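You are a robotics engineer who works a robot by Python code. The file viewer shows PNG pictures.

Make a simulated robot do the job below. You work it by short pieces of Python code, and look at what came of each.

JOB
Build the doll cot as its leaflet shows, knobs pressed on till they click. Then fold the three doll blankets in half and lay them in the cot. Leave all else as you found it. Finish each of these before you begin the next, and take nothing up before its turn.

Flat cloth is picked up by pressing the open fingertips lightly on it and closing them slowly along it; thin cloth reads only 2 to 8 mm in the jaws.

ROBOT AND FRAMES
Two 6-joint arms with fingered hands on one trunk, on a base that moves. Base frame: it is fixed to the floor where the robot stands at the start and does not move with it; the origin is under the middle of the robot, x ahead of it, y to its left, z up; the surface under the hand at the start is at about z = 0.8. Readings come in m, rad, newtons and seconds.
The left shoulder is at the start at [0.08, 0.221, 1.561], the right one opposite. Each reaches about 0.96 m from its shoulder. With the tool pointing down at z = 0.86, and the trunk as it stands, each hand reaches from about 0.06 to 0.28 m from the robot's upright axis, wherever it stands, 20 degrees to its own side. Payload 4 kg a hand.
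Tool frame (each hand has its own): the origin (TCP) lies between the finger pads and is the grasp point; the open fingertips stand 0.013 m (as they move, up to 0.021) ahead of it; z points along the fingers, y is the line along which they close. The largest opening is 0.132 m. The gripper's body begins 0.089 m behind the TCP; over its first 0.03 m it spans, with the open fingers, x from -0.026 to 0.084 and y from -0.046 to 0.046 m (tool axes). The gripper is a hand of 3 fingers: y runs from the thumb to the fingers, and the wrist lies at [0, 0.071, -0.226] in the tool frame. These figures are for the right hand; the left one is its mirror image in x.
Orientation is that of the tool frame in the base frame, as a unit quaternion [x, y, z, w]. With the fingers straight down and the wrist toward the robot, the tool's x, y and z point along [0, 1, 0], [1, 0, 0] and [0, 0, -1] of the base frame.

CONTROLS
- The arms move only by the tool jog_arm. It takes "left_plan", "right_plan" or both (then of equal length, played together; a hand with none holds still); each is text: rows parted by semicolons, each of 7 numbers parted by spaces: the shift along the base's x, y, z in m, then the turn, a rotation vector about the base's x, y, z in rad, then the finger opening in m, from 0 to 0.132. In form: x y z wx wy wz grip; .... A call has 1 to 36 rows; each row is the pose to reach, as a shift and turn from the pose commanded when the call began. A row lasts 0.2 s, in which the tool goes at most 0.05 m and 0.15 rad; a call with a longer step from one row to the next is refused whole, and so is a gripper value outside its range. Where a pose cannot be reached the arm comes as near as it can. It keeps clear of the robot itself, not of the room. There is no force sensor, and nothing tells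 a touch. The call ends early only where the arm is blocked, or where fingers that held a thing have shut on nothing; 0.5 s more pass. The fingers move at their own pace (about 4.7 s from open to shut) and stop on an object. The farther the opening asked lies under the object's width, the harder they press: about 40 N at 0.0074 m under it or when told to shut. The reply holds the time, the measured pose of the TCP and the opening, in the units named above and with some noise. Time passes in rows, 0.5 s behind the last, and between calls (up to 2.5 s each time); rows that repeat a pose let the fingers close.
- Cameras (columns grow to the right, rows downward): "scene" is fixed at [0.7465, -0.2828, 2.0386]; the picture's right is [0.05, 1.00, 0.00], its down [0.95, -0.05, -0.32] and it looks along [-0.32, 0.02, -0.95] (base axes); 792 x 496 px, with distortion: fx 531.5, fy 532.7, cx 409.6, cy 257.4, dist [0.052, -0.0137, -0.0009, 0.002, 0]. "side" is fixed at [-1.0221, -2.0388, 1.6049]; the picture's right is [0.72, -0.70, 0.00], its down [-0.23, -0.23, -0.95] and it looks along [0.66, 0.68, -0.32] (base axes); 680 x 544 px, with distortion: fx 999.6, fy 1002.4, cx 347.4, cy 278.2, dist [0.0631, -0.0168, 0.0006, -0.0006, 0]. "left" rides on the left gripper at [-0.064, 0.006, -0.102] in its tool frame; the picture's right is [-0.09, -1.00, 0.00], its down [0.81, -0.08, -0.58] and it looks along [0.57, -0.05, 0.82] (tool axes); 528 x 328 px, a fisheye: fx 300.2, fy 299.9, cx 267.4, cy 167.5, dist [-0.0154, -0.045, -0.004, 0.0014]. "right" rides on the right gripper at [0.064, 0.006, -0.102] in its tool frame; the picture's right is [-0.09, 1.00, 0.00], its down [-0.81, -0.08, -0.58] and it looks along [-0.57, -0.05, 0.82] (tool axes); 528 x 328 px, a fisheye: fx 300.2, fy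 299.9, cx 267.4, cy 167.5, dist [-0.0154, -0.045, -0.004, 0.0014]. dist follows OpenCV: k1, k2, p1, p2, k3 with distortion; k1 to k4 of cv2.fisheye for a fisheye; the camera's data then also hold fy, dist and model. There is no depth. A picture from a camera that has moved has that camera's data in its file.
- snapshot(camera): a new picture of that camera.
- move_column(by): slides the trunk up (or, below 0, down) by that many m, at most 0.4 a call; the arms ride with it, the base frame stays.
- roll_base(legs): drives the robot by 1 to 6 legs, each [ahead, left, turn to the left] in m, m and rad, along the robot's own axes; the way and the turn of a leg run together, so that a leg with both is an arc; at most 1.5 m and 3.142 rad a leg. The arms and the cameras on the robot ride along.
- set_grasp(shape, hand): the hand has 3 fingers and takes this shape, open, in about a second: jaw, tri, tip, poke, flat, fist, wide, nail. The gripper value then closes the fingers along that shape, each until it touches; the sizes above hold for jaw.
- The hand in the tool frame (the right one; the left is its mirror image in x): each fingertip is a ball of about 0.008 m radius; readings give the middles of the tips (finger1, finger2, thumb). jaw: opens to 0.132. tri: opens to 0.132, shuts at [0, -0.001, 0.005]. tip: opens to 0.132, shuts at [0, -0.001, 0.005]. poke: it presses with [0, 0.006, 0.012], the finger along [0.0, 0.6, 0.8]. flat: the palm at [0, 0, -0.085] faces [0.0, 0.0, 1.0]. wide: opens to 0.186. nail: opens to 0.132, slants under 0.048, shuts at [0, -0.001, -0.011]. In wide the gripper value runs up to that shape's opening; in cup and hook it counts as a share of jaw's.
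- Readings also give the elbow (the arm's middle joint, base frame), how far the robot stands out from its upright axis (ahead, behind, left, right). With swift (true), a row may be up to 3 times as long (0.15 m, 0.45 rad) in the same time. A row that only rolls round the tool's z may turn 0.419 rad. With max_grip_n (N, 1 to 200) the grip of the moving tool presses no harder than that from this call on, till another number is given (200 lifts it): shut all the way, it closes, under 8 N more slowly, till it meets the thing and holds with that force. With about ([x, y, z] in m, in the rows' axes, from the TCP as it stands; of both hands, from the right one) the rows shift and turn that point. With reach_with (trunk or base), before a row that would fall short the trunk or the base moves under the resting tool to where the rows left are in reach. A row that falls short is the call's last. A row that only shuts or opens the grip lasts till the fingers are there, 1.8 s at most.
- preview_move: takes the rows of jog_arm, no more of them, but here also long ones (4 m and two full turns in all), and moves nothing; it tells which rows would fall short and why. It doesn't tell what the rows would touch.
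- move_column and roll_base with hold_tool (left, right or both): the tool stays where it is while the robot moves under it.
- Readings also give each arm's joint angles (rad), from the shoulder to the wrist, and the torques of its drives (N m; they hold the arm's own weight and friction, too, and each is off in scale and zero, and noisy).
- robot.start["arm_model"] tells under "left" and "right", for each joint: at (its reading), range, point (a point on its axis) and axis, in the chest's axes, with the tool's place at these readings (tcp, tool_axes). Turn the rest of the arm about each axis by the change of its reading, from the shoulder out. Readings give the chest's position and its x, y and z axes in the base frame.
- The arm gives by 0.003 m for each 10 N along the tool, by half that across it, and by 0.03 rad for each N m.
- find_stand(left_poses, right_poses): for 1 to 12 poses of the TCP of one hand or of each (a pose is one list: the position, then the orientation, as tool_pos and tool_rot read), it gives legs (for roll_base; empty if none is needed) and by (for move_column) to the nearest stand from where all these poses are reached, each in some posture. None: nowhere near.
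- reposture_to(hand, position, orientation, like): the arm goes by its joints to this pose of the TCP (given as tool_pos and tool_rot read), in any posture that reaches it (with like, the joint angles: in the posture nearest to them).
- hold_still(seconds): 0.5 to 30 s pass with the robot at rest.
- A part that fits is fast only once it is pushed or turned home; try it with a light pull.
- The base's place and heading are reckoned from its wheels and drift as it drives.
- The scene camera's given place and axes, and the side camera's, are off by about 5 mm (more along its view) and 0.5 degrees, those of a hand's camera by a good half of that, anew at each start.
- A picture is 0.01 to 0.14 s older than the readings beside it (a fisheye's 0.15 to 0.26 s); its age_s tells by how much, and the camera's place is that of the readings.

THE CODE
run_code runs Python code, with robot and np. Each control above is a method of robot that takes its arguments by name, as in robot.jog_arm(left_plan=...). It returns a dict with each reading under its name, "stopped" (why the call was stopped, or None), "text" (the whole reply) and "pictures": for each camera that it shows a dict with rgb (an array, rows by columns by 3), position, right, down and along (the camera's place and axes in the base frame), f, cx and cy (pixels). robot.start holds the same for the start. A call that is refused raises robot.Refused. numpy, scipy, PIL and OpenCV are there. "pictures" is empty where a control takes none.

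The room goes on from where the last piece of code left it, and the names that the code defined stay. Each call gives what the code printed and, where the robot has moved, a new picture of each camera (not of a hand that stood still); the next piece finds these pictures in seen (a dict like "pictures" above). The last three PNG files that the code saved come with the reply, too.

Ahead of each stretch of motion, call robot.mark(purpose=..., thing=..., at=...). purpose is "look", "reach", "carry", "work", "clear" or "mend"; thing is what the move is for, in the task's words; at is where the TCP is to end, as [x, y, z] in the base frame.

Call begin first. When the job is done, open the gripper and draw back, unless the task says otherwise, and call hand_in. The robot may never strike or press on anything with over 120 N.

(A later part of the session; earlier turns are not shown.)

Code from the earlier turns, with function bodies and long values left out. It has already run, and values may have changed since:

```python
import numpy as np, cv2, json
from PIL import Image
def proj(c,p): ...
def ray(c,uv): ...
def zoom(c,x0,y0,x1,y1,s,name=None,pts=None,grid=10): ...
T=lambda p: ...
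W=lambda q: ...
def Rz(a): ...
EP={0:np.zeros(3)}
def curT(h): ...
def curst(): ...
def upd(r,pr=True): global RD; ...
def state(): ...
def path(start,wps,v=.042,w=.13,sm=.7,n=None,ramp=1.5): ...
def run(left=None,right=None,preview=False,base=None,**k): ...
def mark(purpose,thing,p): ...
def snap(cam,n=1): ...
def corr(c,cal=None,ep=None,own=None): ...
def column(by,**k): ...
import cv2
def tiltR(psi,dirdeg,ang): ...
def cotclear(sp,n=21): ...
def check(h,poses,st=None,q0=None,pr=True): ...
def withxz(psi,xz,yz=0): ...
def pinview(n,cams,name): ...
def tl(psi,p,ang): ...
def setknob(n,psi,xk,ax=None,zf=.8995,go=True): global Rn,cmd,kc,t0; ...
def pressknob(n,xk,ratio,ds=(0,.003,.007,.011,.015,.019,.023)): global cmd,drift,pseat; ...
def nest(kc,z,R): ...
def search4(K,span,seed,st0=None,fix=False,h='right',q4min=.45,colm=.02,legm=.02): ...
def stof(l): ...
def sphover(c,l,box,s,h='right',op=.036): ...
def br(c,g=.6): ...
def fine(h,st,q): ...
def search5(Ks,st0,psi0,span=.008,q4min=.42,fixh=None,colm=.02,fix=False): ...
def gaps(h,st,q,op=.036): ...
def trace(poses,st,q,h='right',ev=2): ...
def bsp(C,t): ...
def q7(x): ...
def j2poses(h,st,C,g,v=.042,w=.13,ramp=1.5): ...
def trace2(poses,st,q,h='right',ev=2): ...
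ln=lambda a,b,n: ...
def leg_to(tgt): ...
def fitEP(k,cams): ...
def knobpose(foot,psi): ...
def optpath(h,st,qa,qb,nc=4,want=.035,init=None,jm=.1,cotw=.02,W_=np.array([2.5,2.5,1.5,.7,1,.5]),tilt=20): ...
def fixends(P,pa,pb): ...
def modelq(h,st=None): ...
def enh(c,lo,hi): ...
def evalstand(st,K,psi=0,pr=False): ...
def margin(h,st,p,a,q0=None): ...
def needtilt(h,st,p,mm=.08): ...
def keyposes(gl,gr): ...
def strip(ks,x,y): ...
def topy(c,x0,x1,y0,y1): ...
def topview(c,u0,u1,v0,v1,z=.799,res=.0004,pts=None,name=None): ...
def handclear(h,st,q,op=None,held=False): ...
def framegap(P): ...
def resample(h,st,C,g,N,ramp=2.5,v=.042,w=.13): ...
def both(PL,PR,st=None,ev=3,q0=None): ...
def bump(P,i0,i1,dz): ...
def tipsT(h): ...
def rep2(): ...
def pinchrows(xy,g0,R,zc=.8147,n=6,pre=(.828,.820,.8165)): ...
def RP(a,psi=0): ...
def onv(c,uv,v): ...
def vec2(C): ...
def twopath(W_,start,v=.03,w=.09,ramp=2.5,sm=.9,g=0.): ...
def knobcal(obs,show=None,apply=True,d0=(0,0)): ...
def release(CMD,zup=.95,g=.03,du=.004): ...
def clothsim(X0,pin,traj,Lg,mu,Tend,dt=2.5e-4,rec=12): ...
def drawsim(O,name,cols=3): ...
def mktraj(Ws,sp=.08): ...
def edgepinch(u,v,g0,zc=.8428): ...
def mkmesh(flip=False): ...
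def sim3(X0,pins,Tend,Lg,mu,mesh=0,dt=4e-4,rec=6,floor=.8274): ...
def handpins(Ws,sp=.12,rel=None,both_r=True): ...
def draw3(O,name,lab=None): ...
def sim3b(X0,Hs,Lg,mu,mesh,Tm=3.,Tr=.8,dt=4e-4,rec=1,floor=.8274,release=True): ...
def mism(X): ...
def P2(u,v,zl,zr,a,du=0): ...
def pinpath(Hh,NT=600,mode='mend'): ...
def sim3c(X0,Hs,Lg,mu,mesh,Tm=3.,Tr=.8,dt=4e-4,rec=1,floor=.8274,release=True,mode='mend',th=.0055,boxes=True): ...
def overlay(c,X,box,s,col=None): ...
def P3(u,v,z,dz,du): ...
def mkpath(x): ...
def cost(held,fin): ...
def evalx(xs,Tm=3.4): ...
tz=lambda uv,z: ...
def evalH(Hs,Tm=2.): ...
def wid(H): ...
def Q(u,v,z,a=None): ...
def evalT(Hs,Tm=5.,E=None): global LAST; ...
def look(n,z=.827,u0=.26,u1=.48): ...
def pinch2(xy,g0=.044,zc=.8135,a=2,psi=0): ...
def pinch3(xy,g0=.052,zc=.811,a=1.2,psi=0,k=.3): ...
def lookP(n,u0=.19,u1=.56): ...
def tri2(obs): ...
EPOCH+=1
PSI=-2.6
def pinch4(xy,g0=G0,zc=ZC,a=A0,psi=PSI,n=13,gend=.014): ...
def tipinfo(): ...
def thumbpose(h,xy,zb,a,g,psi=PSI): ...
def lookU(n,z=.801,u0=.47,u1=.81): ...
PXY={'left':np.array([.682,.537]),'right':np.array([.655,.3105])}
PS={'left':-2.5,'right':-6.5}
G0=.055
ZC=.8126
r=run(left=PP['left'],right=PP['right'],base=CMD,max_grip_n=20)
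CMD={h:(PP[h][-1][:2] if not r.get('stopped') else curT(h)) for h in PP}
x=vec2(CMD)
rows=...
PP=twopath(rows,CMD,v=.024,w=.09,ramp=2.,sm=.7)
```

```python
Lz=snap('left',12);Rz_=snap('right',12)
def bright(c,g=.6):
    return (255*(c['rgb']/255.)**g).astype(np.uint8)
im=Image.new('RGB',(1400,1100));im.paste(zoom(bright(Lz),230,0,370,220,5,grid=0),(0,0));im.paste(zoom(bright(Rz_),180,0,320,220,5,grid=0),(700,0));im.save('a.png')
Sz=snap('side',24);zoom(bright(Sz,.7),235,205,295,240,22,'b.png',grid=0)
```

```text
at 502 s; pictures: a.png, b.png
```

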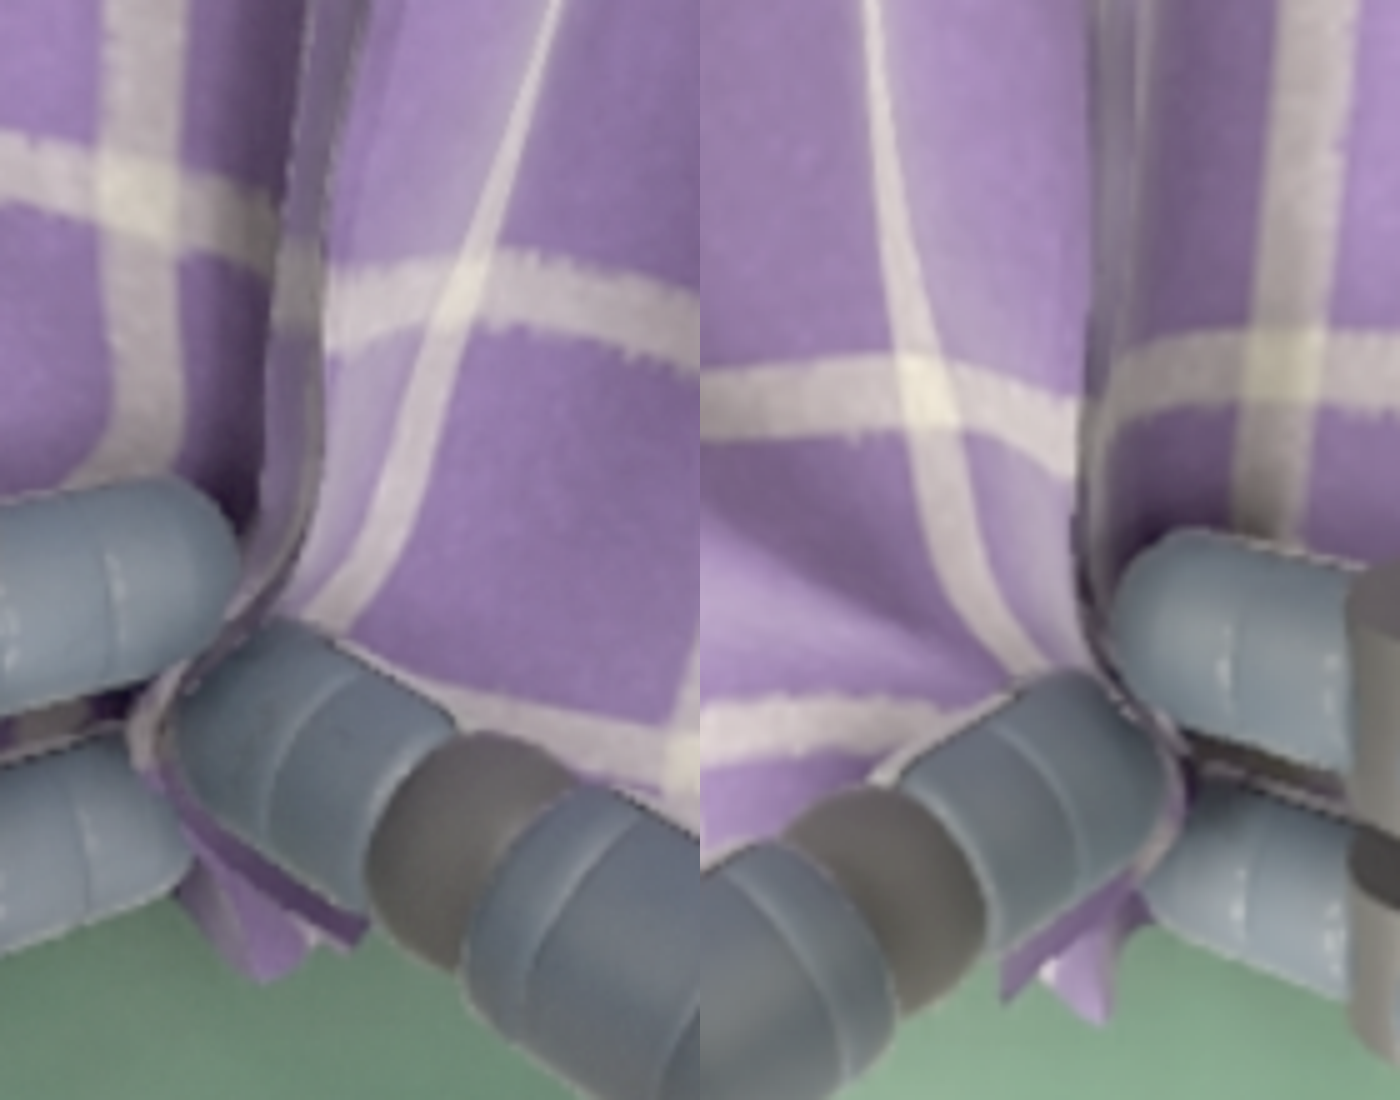

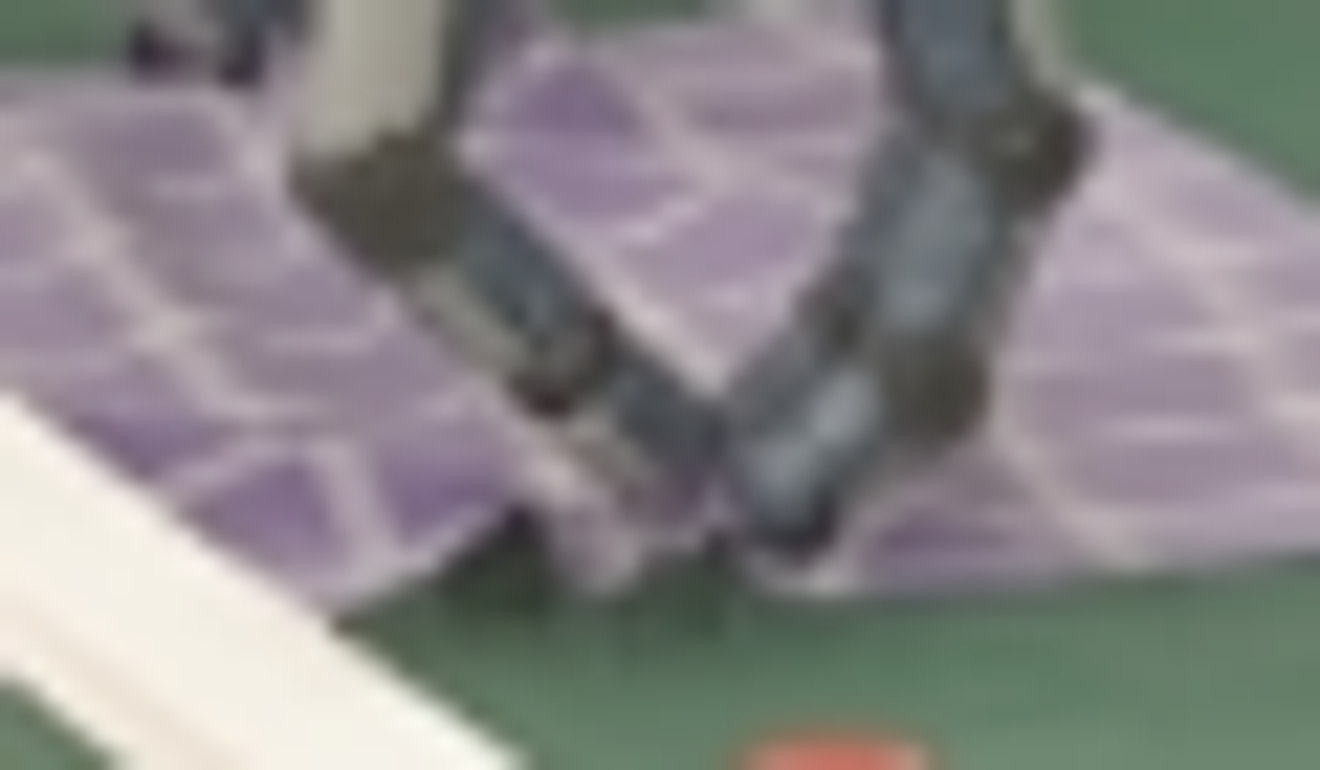

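```python
mark('work','purple doll blanket',PP['right'][-1][0])
r=run(left=PP['left'],right=PP['right'],base=CMD,max_grip_n=20)
CMD={h:(PP[h][-1][:2] if not r.get('stopped') else curT(h)) for h in PP}
L152=snap('left',4);R152=snap('right',4);D152=snap('scene',8);S152=snap('side',10)
zoom(D152,540,310,760,460,6,'a.png',grid=10);zoom(S152,160,120,300,240,9,'b.png',grid=10)
```

```text
t 505.2 stand [ 0.1829  0.3941 -0.0005  1.5504]
  left [0.5845 0.5167 1.0354] psi -0.0 xz 0.1 yz 42.1 op 0.0085 q [-0.415 -0.353  2.225 -0.017 -1.84   0.412]
  right [0.5847 0.2866 1.0352] psi 0.1 xz -0.2 yz 41.9 op 0.0059 q [-0.473 -0.332  2.208 -0.019 -1.848  0.468]
at 506 s; pictures: scene, right, left, side, a.png, b.png
```

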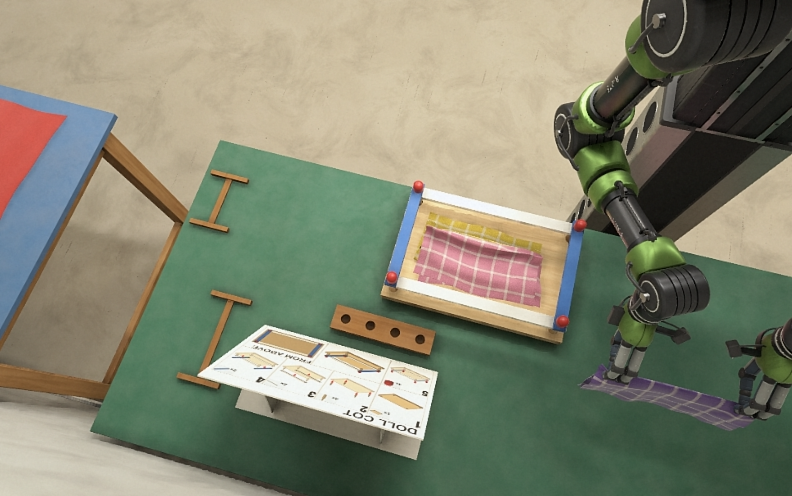

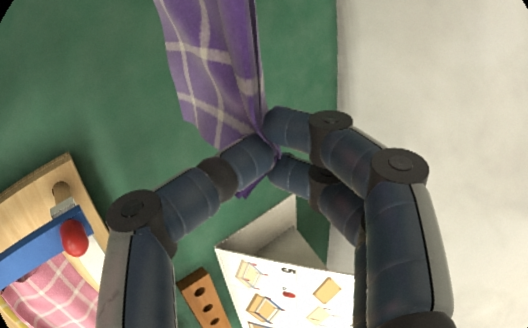

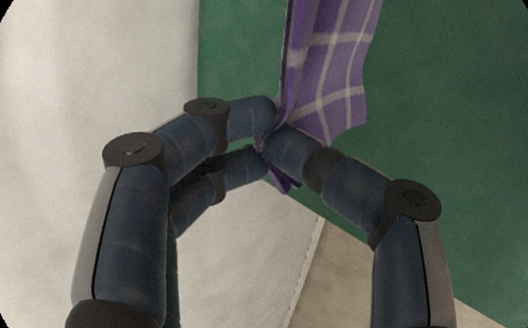

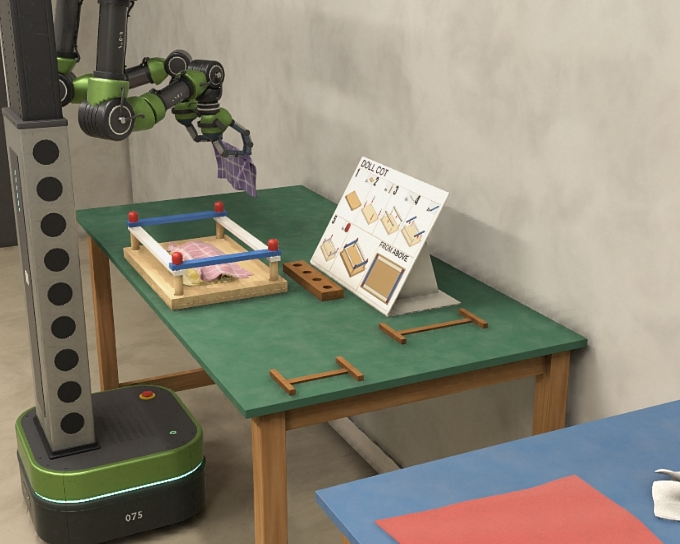

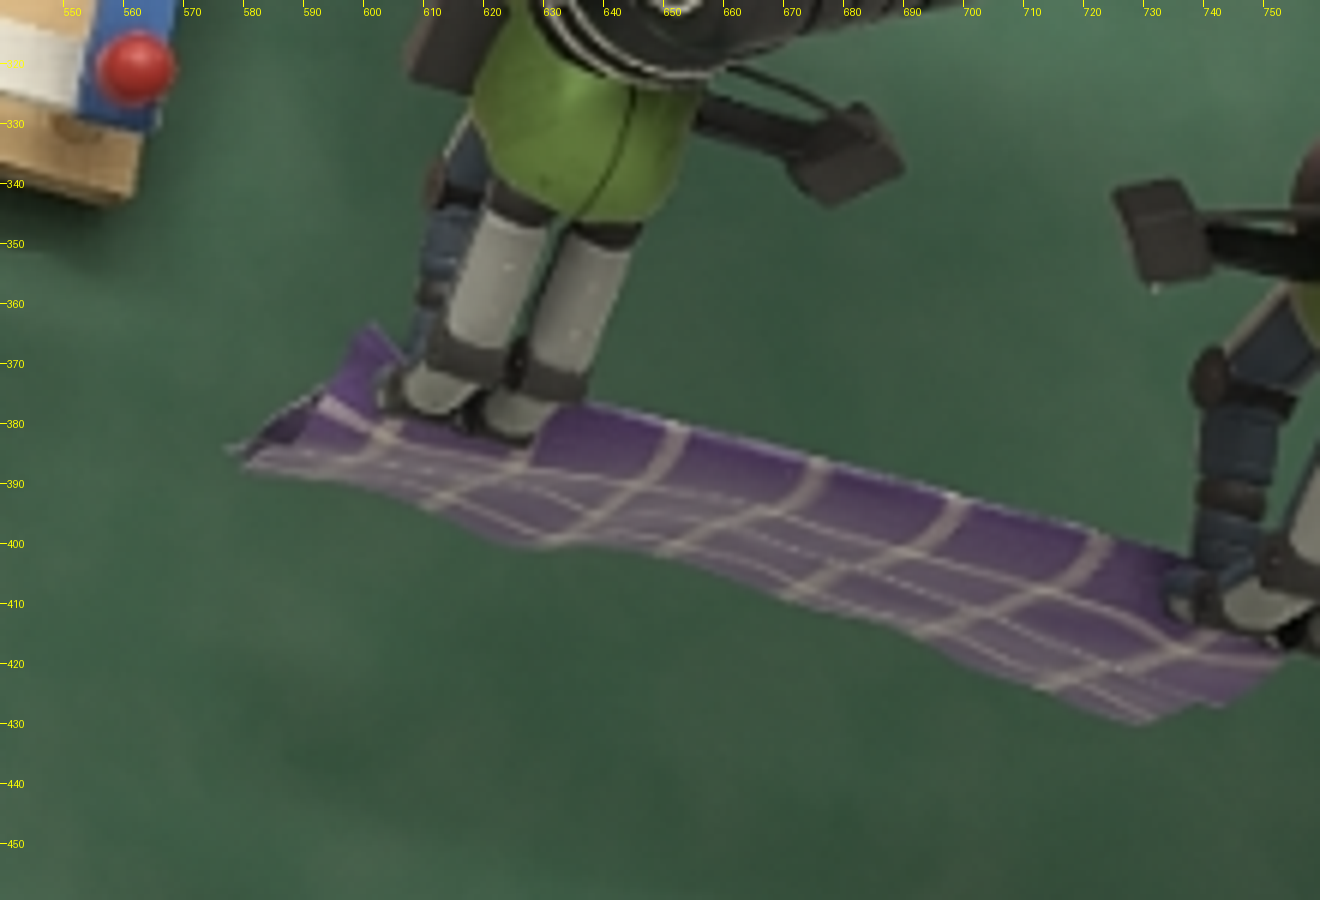

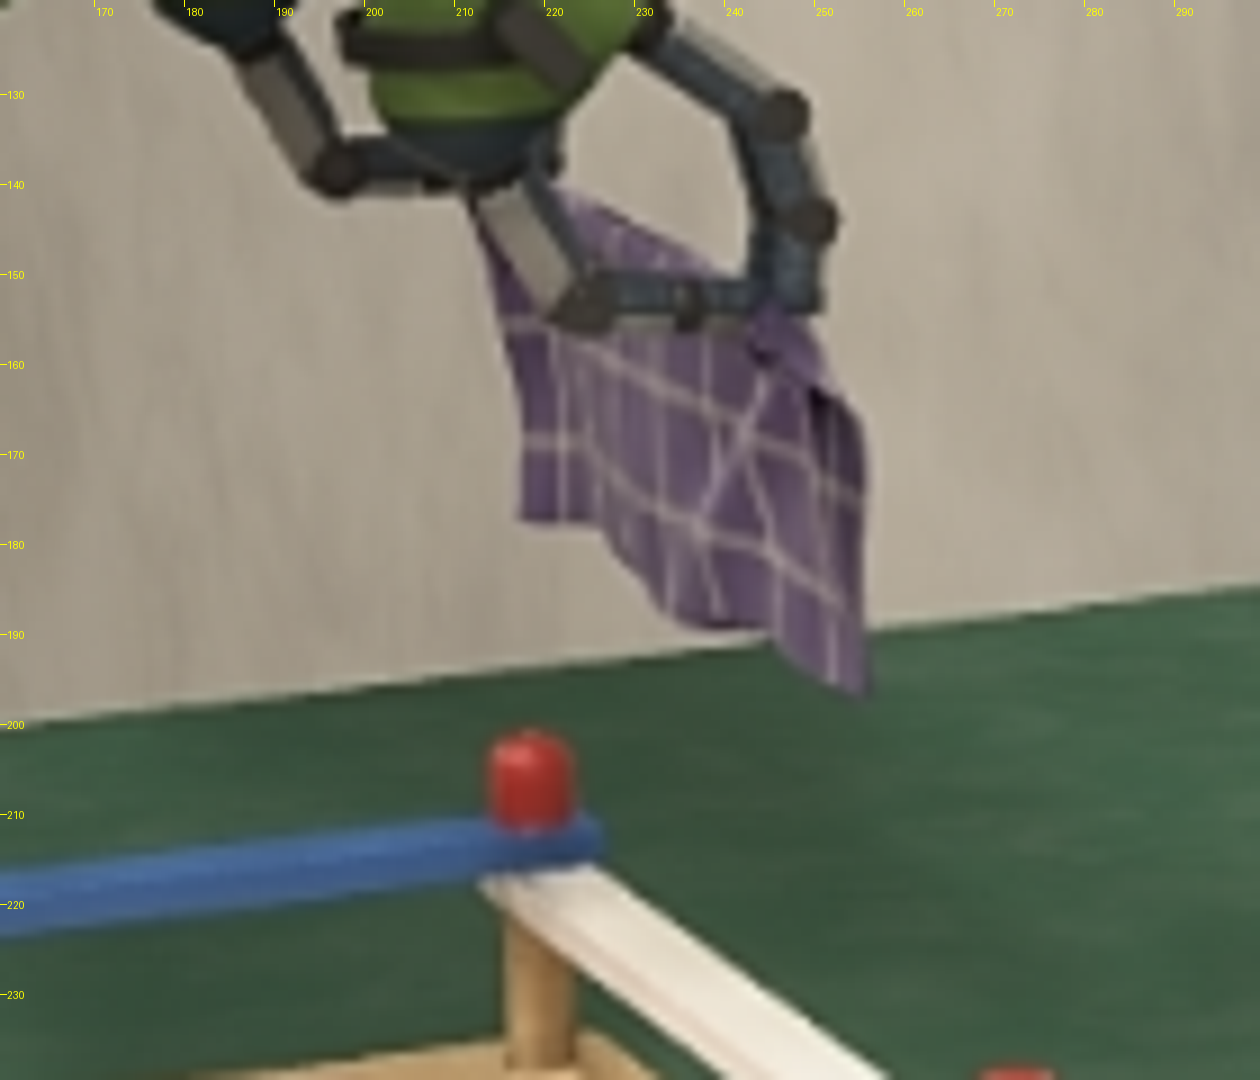

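```python
def tri2(obs):
    A=np.zeros((3,3));b=np.zeros(3)
    for c,uv in obs:
        cc=corr(c);d=ray(cc,uv);M=np.eye(3)-np.outer(d,d);A+=M;b+=M@cc['position']
    p=np.linalg.solve(A,b);return T(p).round(4),[np.round(np.ravel(proj(corr(c),p[None]))-np.array(uv),1) for c,uv in obs]
print('R near',tri2([(S152,(255.5,196.5)),(D152,(577,384.5)),(R152,(183,119))]))
print('R far',tri2([(S152,(256,194)),(D152,(580,387.5))]))
print('L near',tri2([(S152,(217.5,177.5)),(D152,(743,427)),(L152,(366,123))]))
print('L near b',tri2([(S152,(217.5,177.5)),(D152,(731,430)),(L152,(366,123))]))
print('L near c',tri2([(S152,(217.5,177.5)),(L152,(366,123))]))
im=Image.new('RGB',(1400,1100));im.paste(zoom(bright(L152),250,0,390,220,5,grid=20),(0,0));im.paste(zoom(bright(R152),150,0,290,220,5,grid=20),(700,0));im.save('a.png')
```

```text
R near (array([0.6027, 0.26  , 0.9124]), [array([-0. , -0.3]), array([-0.5,  0.1]), array([-0.9, -0.7])])
R far (array([0.6071, 0.2667, 0.9166]), [array([0.1, 0. ]), array([ 0. , -0.1])])
L near (array([0.5973, 0.5686, 0.9017]), [array([-0.6, -0.8]), array([-11.5,  -1.6]), array([-7.8, 18.6])])
L near b (array([0.6004, 0.562 , 0.8982]), [array([1.2, 0.7]), array([-4.1, -3.9]), array([-7.4,  9. ])])
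L near c (array([0.5933, 0.5492, 0.904 ]), [array([ 0.3, -0.1]), array([0.9, 0.6])])
at 506 s; pictures: a.png
```

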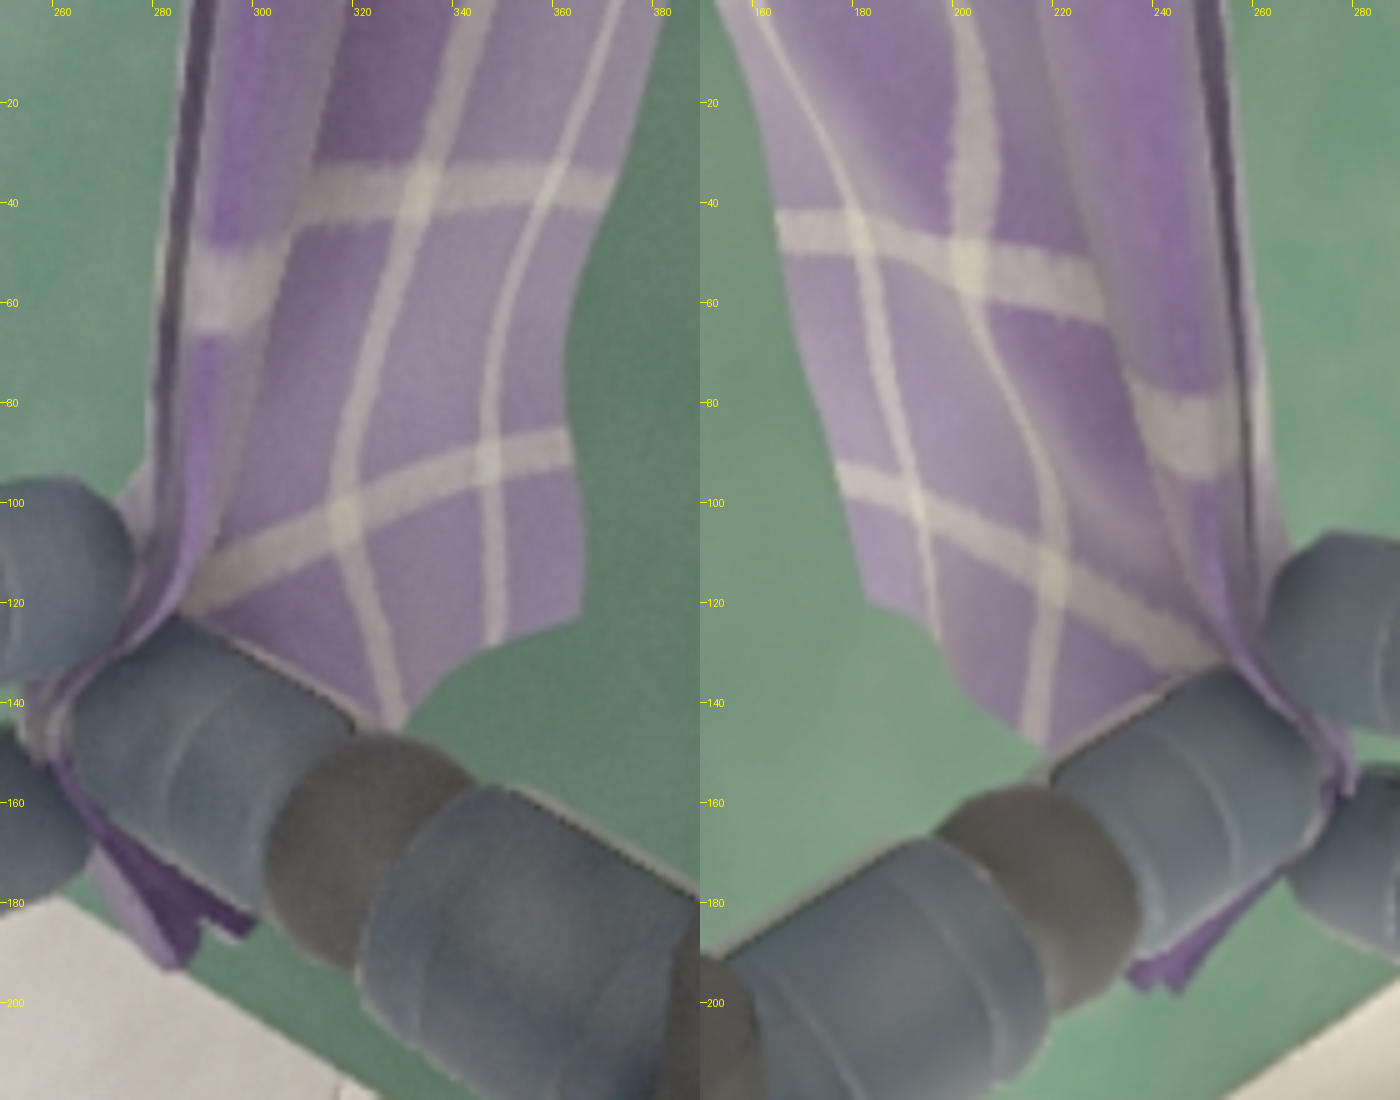

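```python
mark('carry','purple doll blanket',(0.402,-0.105,1.067))
column(1.582-curst()[3])
if curst()[3]>1.575:
    upd(robot.roll_base(legs=[leg_to((0,0.002,0))]))
    EPOCH+=1;EP[EPOCH]=EP[EPOCH-1].copy()
L153=snap('left',4);R153=snap('right',4);D153=snap('scene',8);S153=snap('side',8)
knobcal([('H1',R153),('H3',L153)],show='a.png',apply=False)
zoom(S153,130,150,300,305,6,'b.png',grid=10)
zoom(D153,370,160,600,350,5,'c.png',grid=10)
```

```text
t 506.6 stand [ 0.1826  0.394  -0.0005  1.5823]
  left [0.584  0.5165 1.0669] psi -0.0 xz 0.1 yz 42.0 op 0.0085 q [-0.417 -0.353  2.224 -0.017 -1.838  0.414]
  right [0.5844 0.2864 1.0665] psi 0.1 xz -0.2 yz 41.8 op 0.0059 q [-0.471 -0.332  2.208 -0.019 -1.847  0.468]
t 509.5 stand [ 0.0023  0.001  -0.0012  1.5822]
  left [0.4035 0.1226 1.0667] psi 0.0 xz 0.0 yz 42.1 op 0.0085 q [-0.415 -0.353  2.225 -0.017 -1.84   0.412]
  right [ 0.4038 -0.107   1.0668] psi -0.0 xz -0.1 yz 41.8 op 0.0059 q [-0.471 -0.332  2.208 -0.016 -1.847  0.468]
fit [ 0.1855 -0.241   0.8995  0.      0.    ] sd [0.0001 0.0001 0.0001 0.0003 0.0003] med res 0.34 63
H1 right [ 0.0015 -0.0016 -0.    ]
fit [ 0.3047  0.1204  0.8995 -0.     -0.    ] sd [0.0001 0.0001 0.0001 0.0003 0.0003] med res 0.35 63
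H3 left [ 0.0032 -0.0024 -0.    ]
drift [-0.0016  0.0026  0.0028] [-0.2  0.5  0.2 -0.5  0.6]
at 510 s; pictures: scene, right, left, side, a.png, b.png, c.png
```

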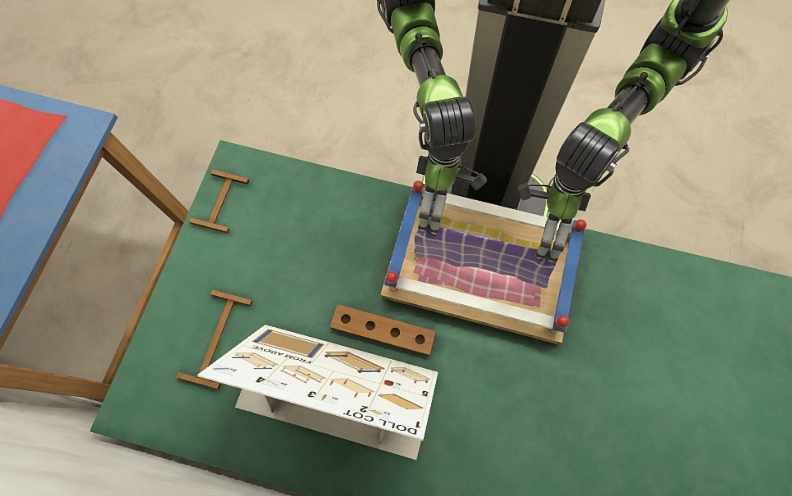

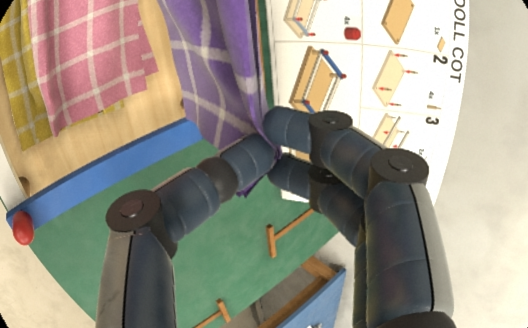

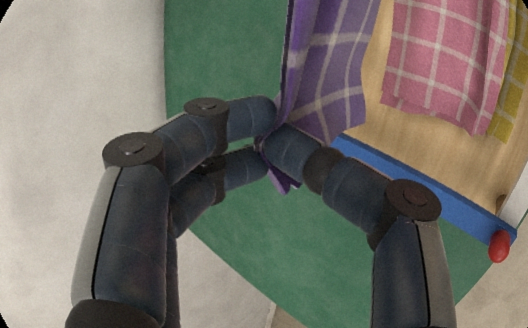

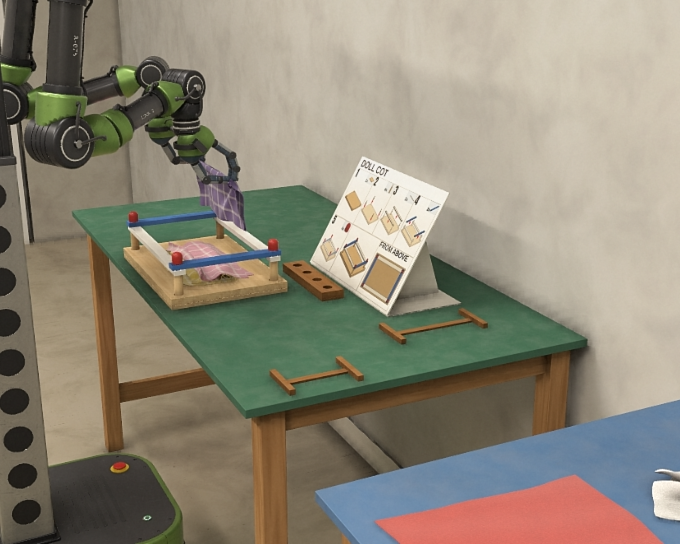

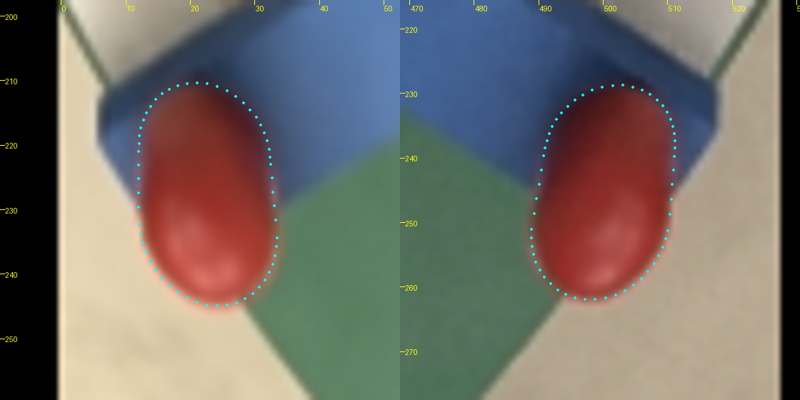

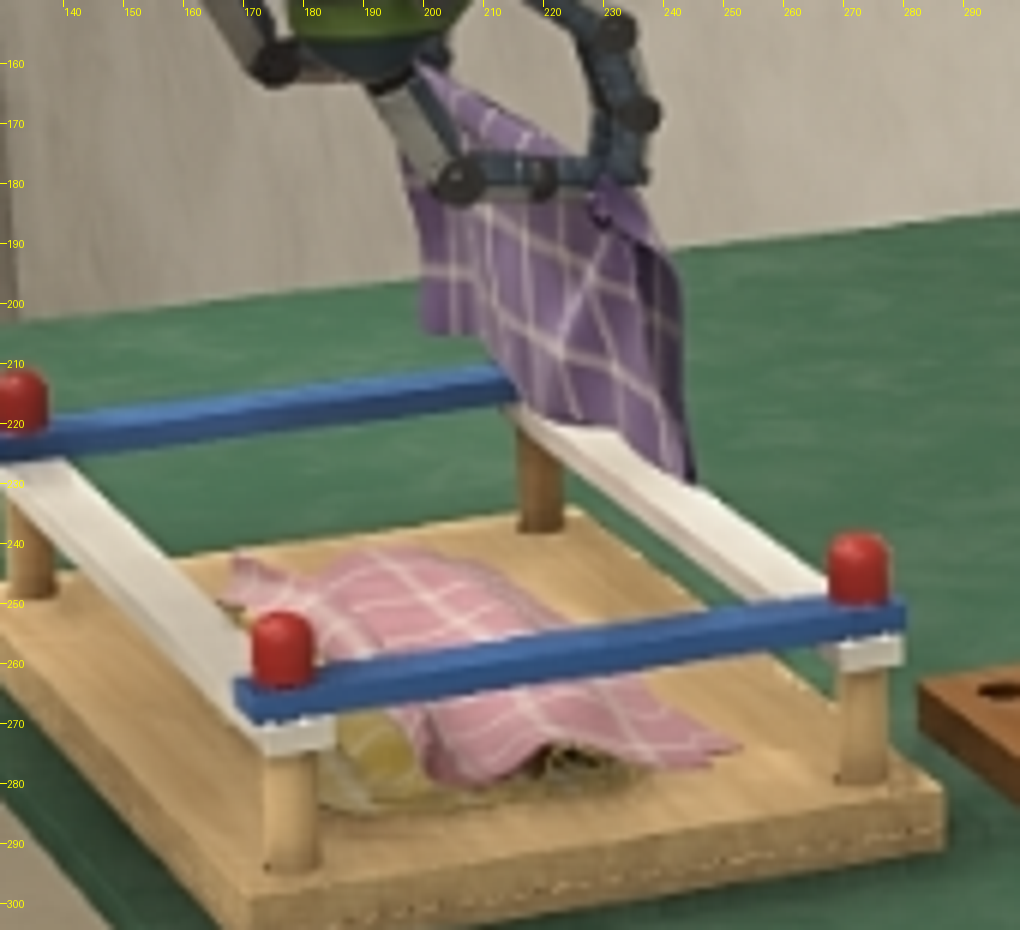

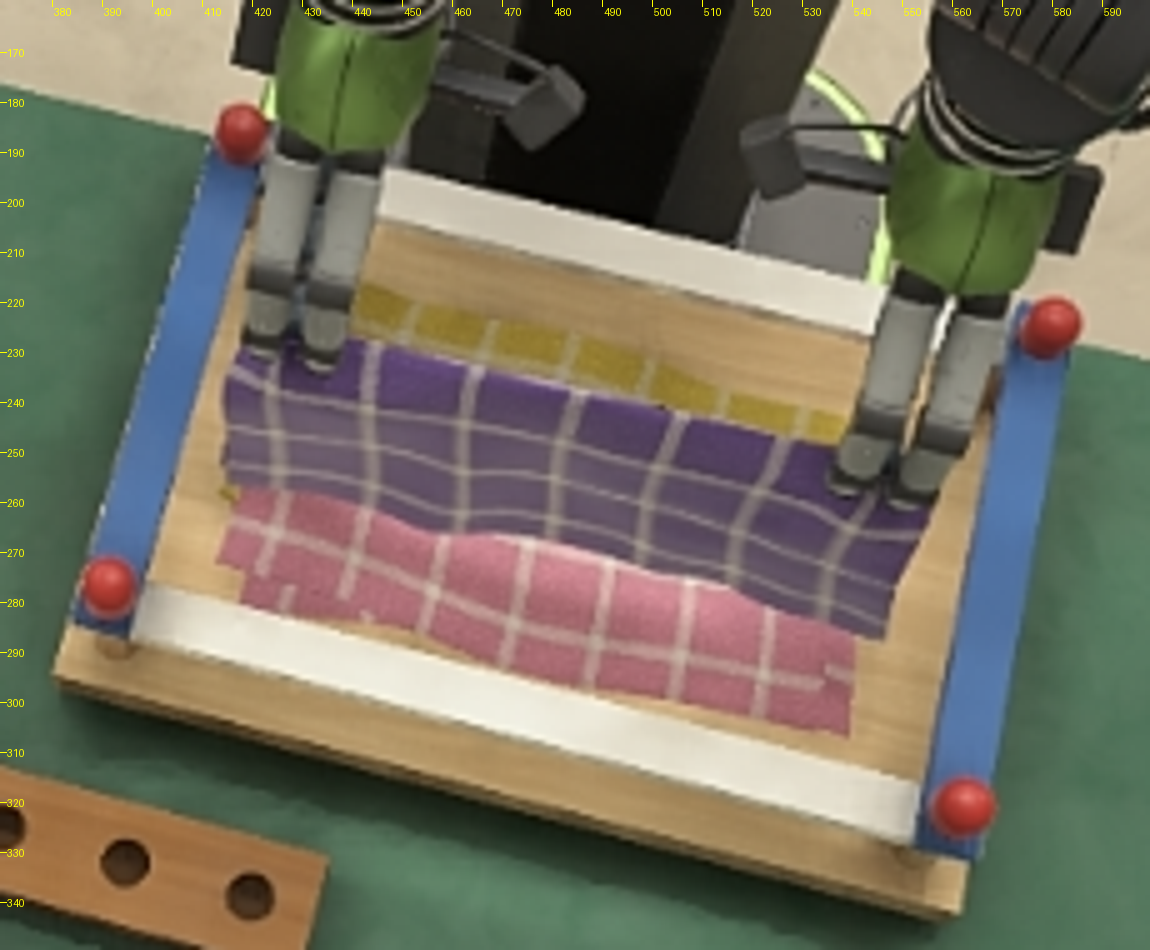

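```python
knobcal([('H1',R153),('H3',L153)],apply=True)
state()
# height map of the pile by plane sweep between the scene picture and the hand pictures taken after the pink was laid
from scipy.ndimage import gaussian_filter
def sample(c,U,V,z):
    E=proj(corr(c),W(np.c_[U.ravel(),V.ravel(),np.full(U.size,z)])).reshape(U.shape+(2,)).astype(np.float32)
    g=cv2.remap(c['rgb'].astype(np.float32),E[...,0],E[...,1],cv2.INTER_LINEAR);return g[...,1]/(g.sum(-1)+1)*3+g[...,2]/(g.sum(-1)+1)*3
def sweep(c1,c2,v0,v1):
    us=np.arange(.26,.46,.001);vs=np.arange(v0,v1,.001);V,U=np.meshgrid(vs,us);zs=np.arange(.822,.875,.001);S=[]
    for z in zs:
        a=sample(c1,U,V,z);b=sample(c2,U,V,z);a=gaussian_filter(a,1);b=gaussian_filter(b,1);G=lambda x:gaussian_filter(x,(5,12))
        a=a-G(a);b=b-G(b);S.append(G(a*b)/np.sqrt(G(a*a)*G(b*b)+1e-12))
    S=np.array(S)[:,:,len(vs)//2];return [(round(us[i],3),round(zs[S[:,i].argmax()],3),round(float(S[:,i].max()),2)) for i in range(20,190,10)]
print(sweep(D143,L143,.105,.145));print(sweep(D143,R143,-.125,-.085))
print(sweep(D153,L153,.105,.145)[:3])
```

```text
fit [ 0.1855 -0.241   0.8995  0.      0.    ] sd [0.0001 0.0001 0.0001 0.0003 0.0003] med res 0.34 63
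H1 right [ 0.0015 -0.0016 -0.    ]
fit [ 0.3047  0.1204  0.8995 -0.     -0.    ] sd [0.0001 0.0001 0.0001 0.0003 0.0003] med res 0.35 63
H3 left [ 0.0032 -0.0024 -0.    ]
drift [-0.0016  0.0026  0.0028] [-0.2  0.5  0.2 -0.5  0.6]
t 509.5 stand [0.0001 0.0023 0.0016 1.5822]
  left [0.4008 0.125  1.0667] psi 0.2 xz 0.0 yz 42.1 op 0.0085 q [-0.415 -0.353  2.225 -0.017 -1.84   0.412]
  right [ 0.4018 -0.1045  1.0668] psi 0.1 xz -0.1 yz 41.8 op 0.0059 q [-0.471 -0.332  2.208 -0.016 -1.847  0.468]
[(np.float64(0.28), np.float64(0.826), 0.96), (np.float64(0.29), np.float64(0.827), 0.94), (np.float64(0.3), np.float64(0.83), 0.78), (np.float64(0.31), np.float64(0.834), 0.67), (np.float64(0.32), np.float64(0.85), 0.63), (np.float64(0.33), np.float64(0.847), 0.67), (np.float64(0.34), np.float64(0.839), 0.84), (np.float64(0.35), np.float64(0.838), 0.85), (np.float64(0.36), np.float64(0.838), 0.95), (np.float64(0.37), np.float64(0.845), 0.96), (np.float64(0.38), np.float64(0.845), 0.96), (np.float64(0.39), np.float64(0.844), 0.97), (np.float64(0.4), np.float64(0.842), 0.97), (np.float64(0.41), np.float64(0.836), 0.97), (np.float64(0.42), np.float64(0.835), 0.95), (np.float64(0.43), np.float64(0.834), 0.9), (np.float64(0.44), np.float64(0.827), 0.8)]
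[(np.float64(0.28), np.float64(0.826), 0.51), (np.float64(0.29), np.float64(0.829), 0.36), (np.float64(0.3), np.float64(0.826), 0.47), (np.float64(0.31), np.float64(0.825), 0.54), (np.float64(0.32), np.float64(0.845), 0.4), (np.float64(0.33), np.float64(0.838), 0.58), (np.float64(0.34), np.float64(0.836), 0.9), (np.float64(0.35), np.float64(0.839), 0.88), (np.float64(0.36), np.float64(0.846), 0.92), (np.float64(0.37), np.float64(0.845), 0.94), (np.float64(0.38), np.float64(0.844), 0.94), (np.float64(0.39), np.float64(0.842), 0.9), (np.float64(0.4), np.float64(0.834), 0.81), (np.float64(0.41), np.float64(0.832), 0.89), (np.float64(0.42), np.float64(0.831), 0.9), (np.float64(0.43), np.float64(0.83), 0.86), (np.float64(0.44), np.float64(0.831), 0.76)]
[(np.float64(0.28), np.float64(0.822), 0.58), (np.float64(0.29), np.float64(0.833), 0.74), (np.float64(0.3), np.float64(0.856), 0.6)]
at 510 s; pictures: t.png
```

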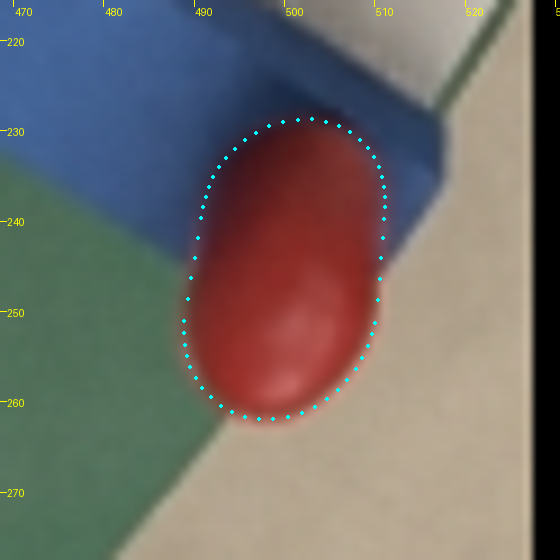

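```python
CMD={h:curT(h) for h in('left','right')}
rows=[(.425,.012,1.03,1.027,37,.115),(.449,.013,.992,.987,32,.115),(.443,.013,.968,.962,28,.115),(.413,.013,.949,.944,24,.115),(.373,.013,.924,.920,18,.115),(.338,.013,.895,.893,13,.115),(.321,.013,.875,.874,8.5,.115)]
PP=twopath(rows,CMD,v=.018,w=.06,ramp=2.,sm=.6)
print(len(PP['left']))
q=both(PP['left'],PP['right'],ev=2)
both([(PP['left'][-1][0],PP['left'][-1][1],.02)],[(PP['right'][-1][0],PP['right'][-1][1],.02)],q0=q,ev=0)
run(left=PP['left'],right=PP['right'],preview=True,base=CMD)
```

```text
17
 0 | [0.403 0.125 1.063] psi 0.2 xz 0.0 yz 41.4 m0.16 q4 2.20 fr 0.154 | [ 0.404 -0.104  1.063] psi 0.2 xz 0.0 yz 41.4 m0.16 q4 2.19 fr 0.145 aa 0.060
 2 | [0.421 0.127 1.037] psi 0.0 xz 0.0 yz 37.9 m0.15 q4 2.08 fr 0.126 | [ 0.421 -0.103  1.034] psi 0.0 xz 0.0 yz 37.9 m0.16 q4 2.06 fr 0.116 aa 0.060
 4 | [0.44  0.128 1.007] psi 0.0 xz 0.0 yz 33.9 m0.15 q4 1.94 fr 0.095 | [ 0.44  -0.102  1.002] psi 0.0 xz 0.0 yz 33.9 m0.16 q4 1.92 fr 0.084 aa 0.060
 6 | [0.443 0.128 0.975] psi 0.0 xz 0.0 yz 29.1 m0.14 q4 1.81 fr 0.070 | [ 0.443 -0.102  0.969] psi 0.0 xz 0.0 yz 29.1 m0.16 q4 1.78 fr 0.056 aa 0.060
 8 | [0.418 0.128 0.952] psi 0.0 xz 0.0 yz 24.7 m0.13 q4 1.77 fr 0.065 | [ 0.418 -0.102  0.947] psi 0.0 xz 0.0 yz 24.7 m0.15 q4 1.74 fr 0.053 aa 0.060
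10 | [0.388 0.128 0.933] psi 0.0 xz 0.0 yz 20.2 m0.11 q4 1.74 fr 0.057 | [ 0.388 -0.102  0.929] psi 0.0 xz 0.0 yz 20.2 m0.13 q4 1.72 fr 0.043 aa 0.060
12 | [0.359 0.128 0.912] psi 0.0 xz 0.0 yz 16.0 m0.10 q4 1.70 fr 0.050 | [ 0.359 -0.102  0.909] psi 0.0 xz 0.0 yz 16.0 m0.12 q4 1.68 fr 0.035 aa 0.060
14 | [0.333 0.128 0.888] psi 0.0 xz 0.0 yz 11.5 m0.10 q4 1.63 fr 0.033 | [ 0.333 -0.102  0.887] psi 0.0 xz 0.0 yz 11.5 m0.12 q4 1.61 fr 0.032 aa 0.060
16 | [0.321 0.128 0.875] psi 0.0 xz 0.0 yz 8.5 m0.09 q4 1.58 fr 0.018 | [ 0.321 -0.102  0.874] psi 0.0 xz 0.0 yz 8.5 m0.11 q4 1.56 fr 0.018 aa 0.060
{'aa': 0.06, 'frame': 0.018, 'leaf': 0.225, 'm': 0.095, 'e': 0.0}
{'aa': 0.06, 'frame': 0.014, 'leaf': 0.296, 'm': 0.095, 'e': 0.0}
every row is in reach
at 510 s; pictures: scene, side
```

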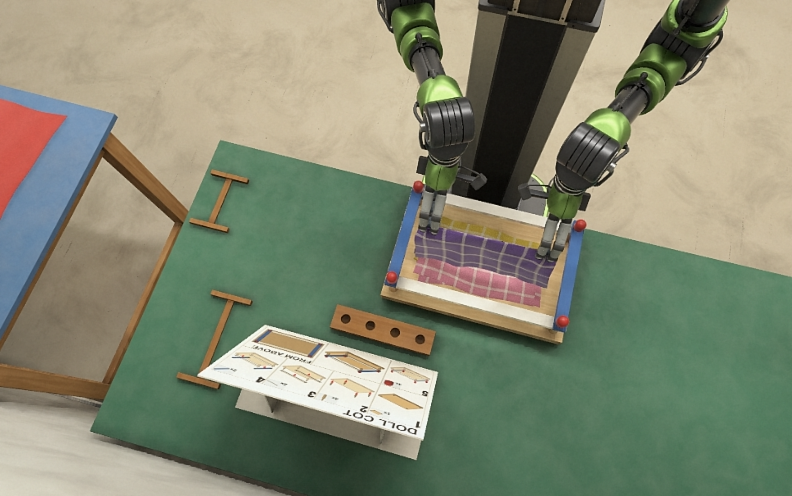

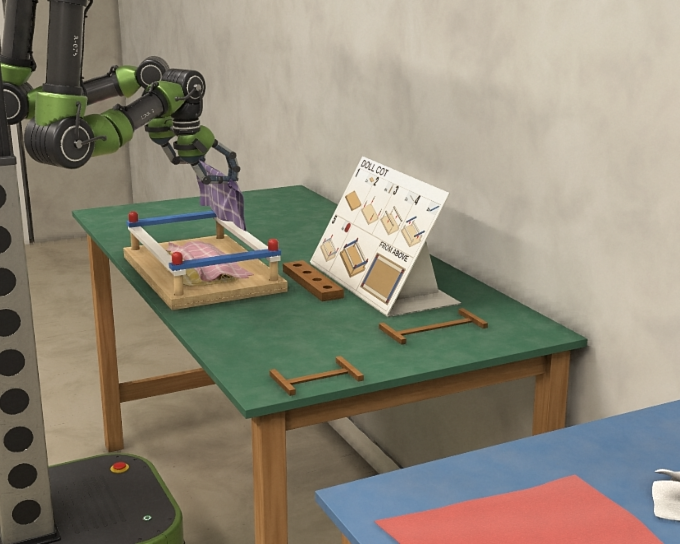

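```python
mark('carry','purple doll blanket',PP['right'][-1][0])
r=run(left=PP['left'],right=PP['right'],base=CMD,max_grip_n=20)
CMD={h:(PP[h][-1][:2] if not r.get('stopped') else curT(h)) for h in PP}
look(154,z=.838)
```

```text
t 514.2 stand [-0.001  -0.0004  0.0016  1.5822]
  left [0.3202 0.1255 0.8757] psi 0.1 xz -0.0 yz 8.5 op 0.0083 q [-0.33  -0.195  1.59   0.18  -1.913  0.346]
  right [ 0.32   -0.1043  0.8738] psi -0.2 xz 0.1 yz 8.7 op 0.0059 q [-0.396 -0.18   1.569  0.216 -1.892  0.415]
at 514 s; pictures: scene, right, left, side, a.png, c.png, b.png
```

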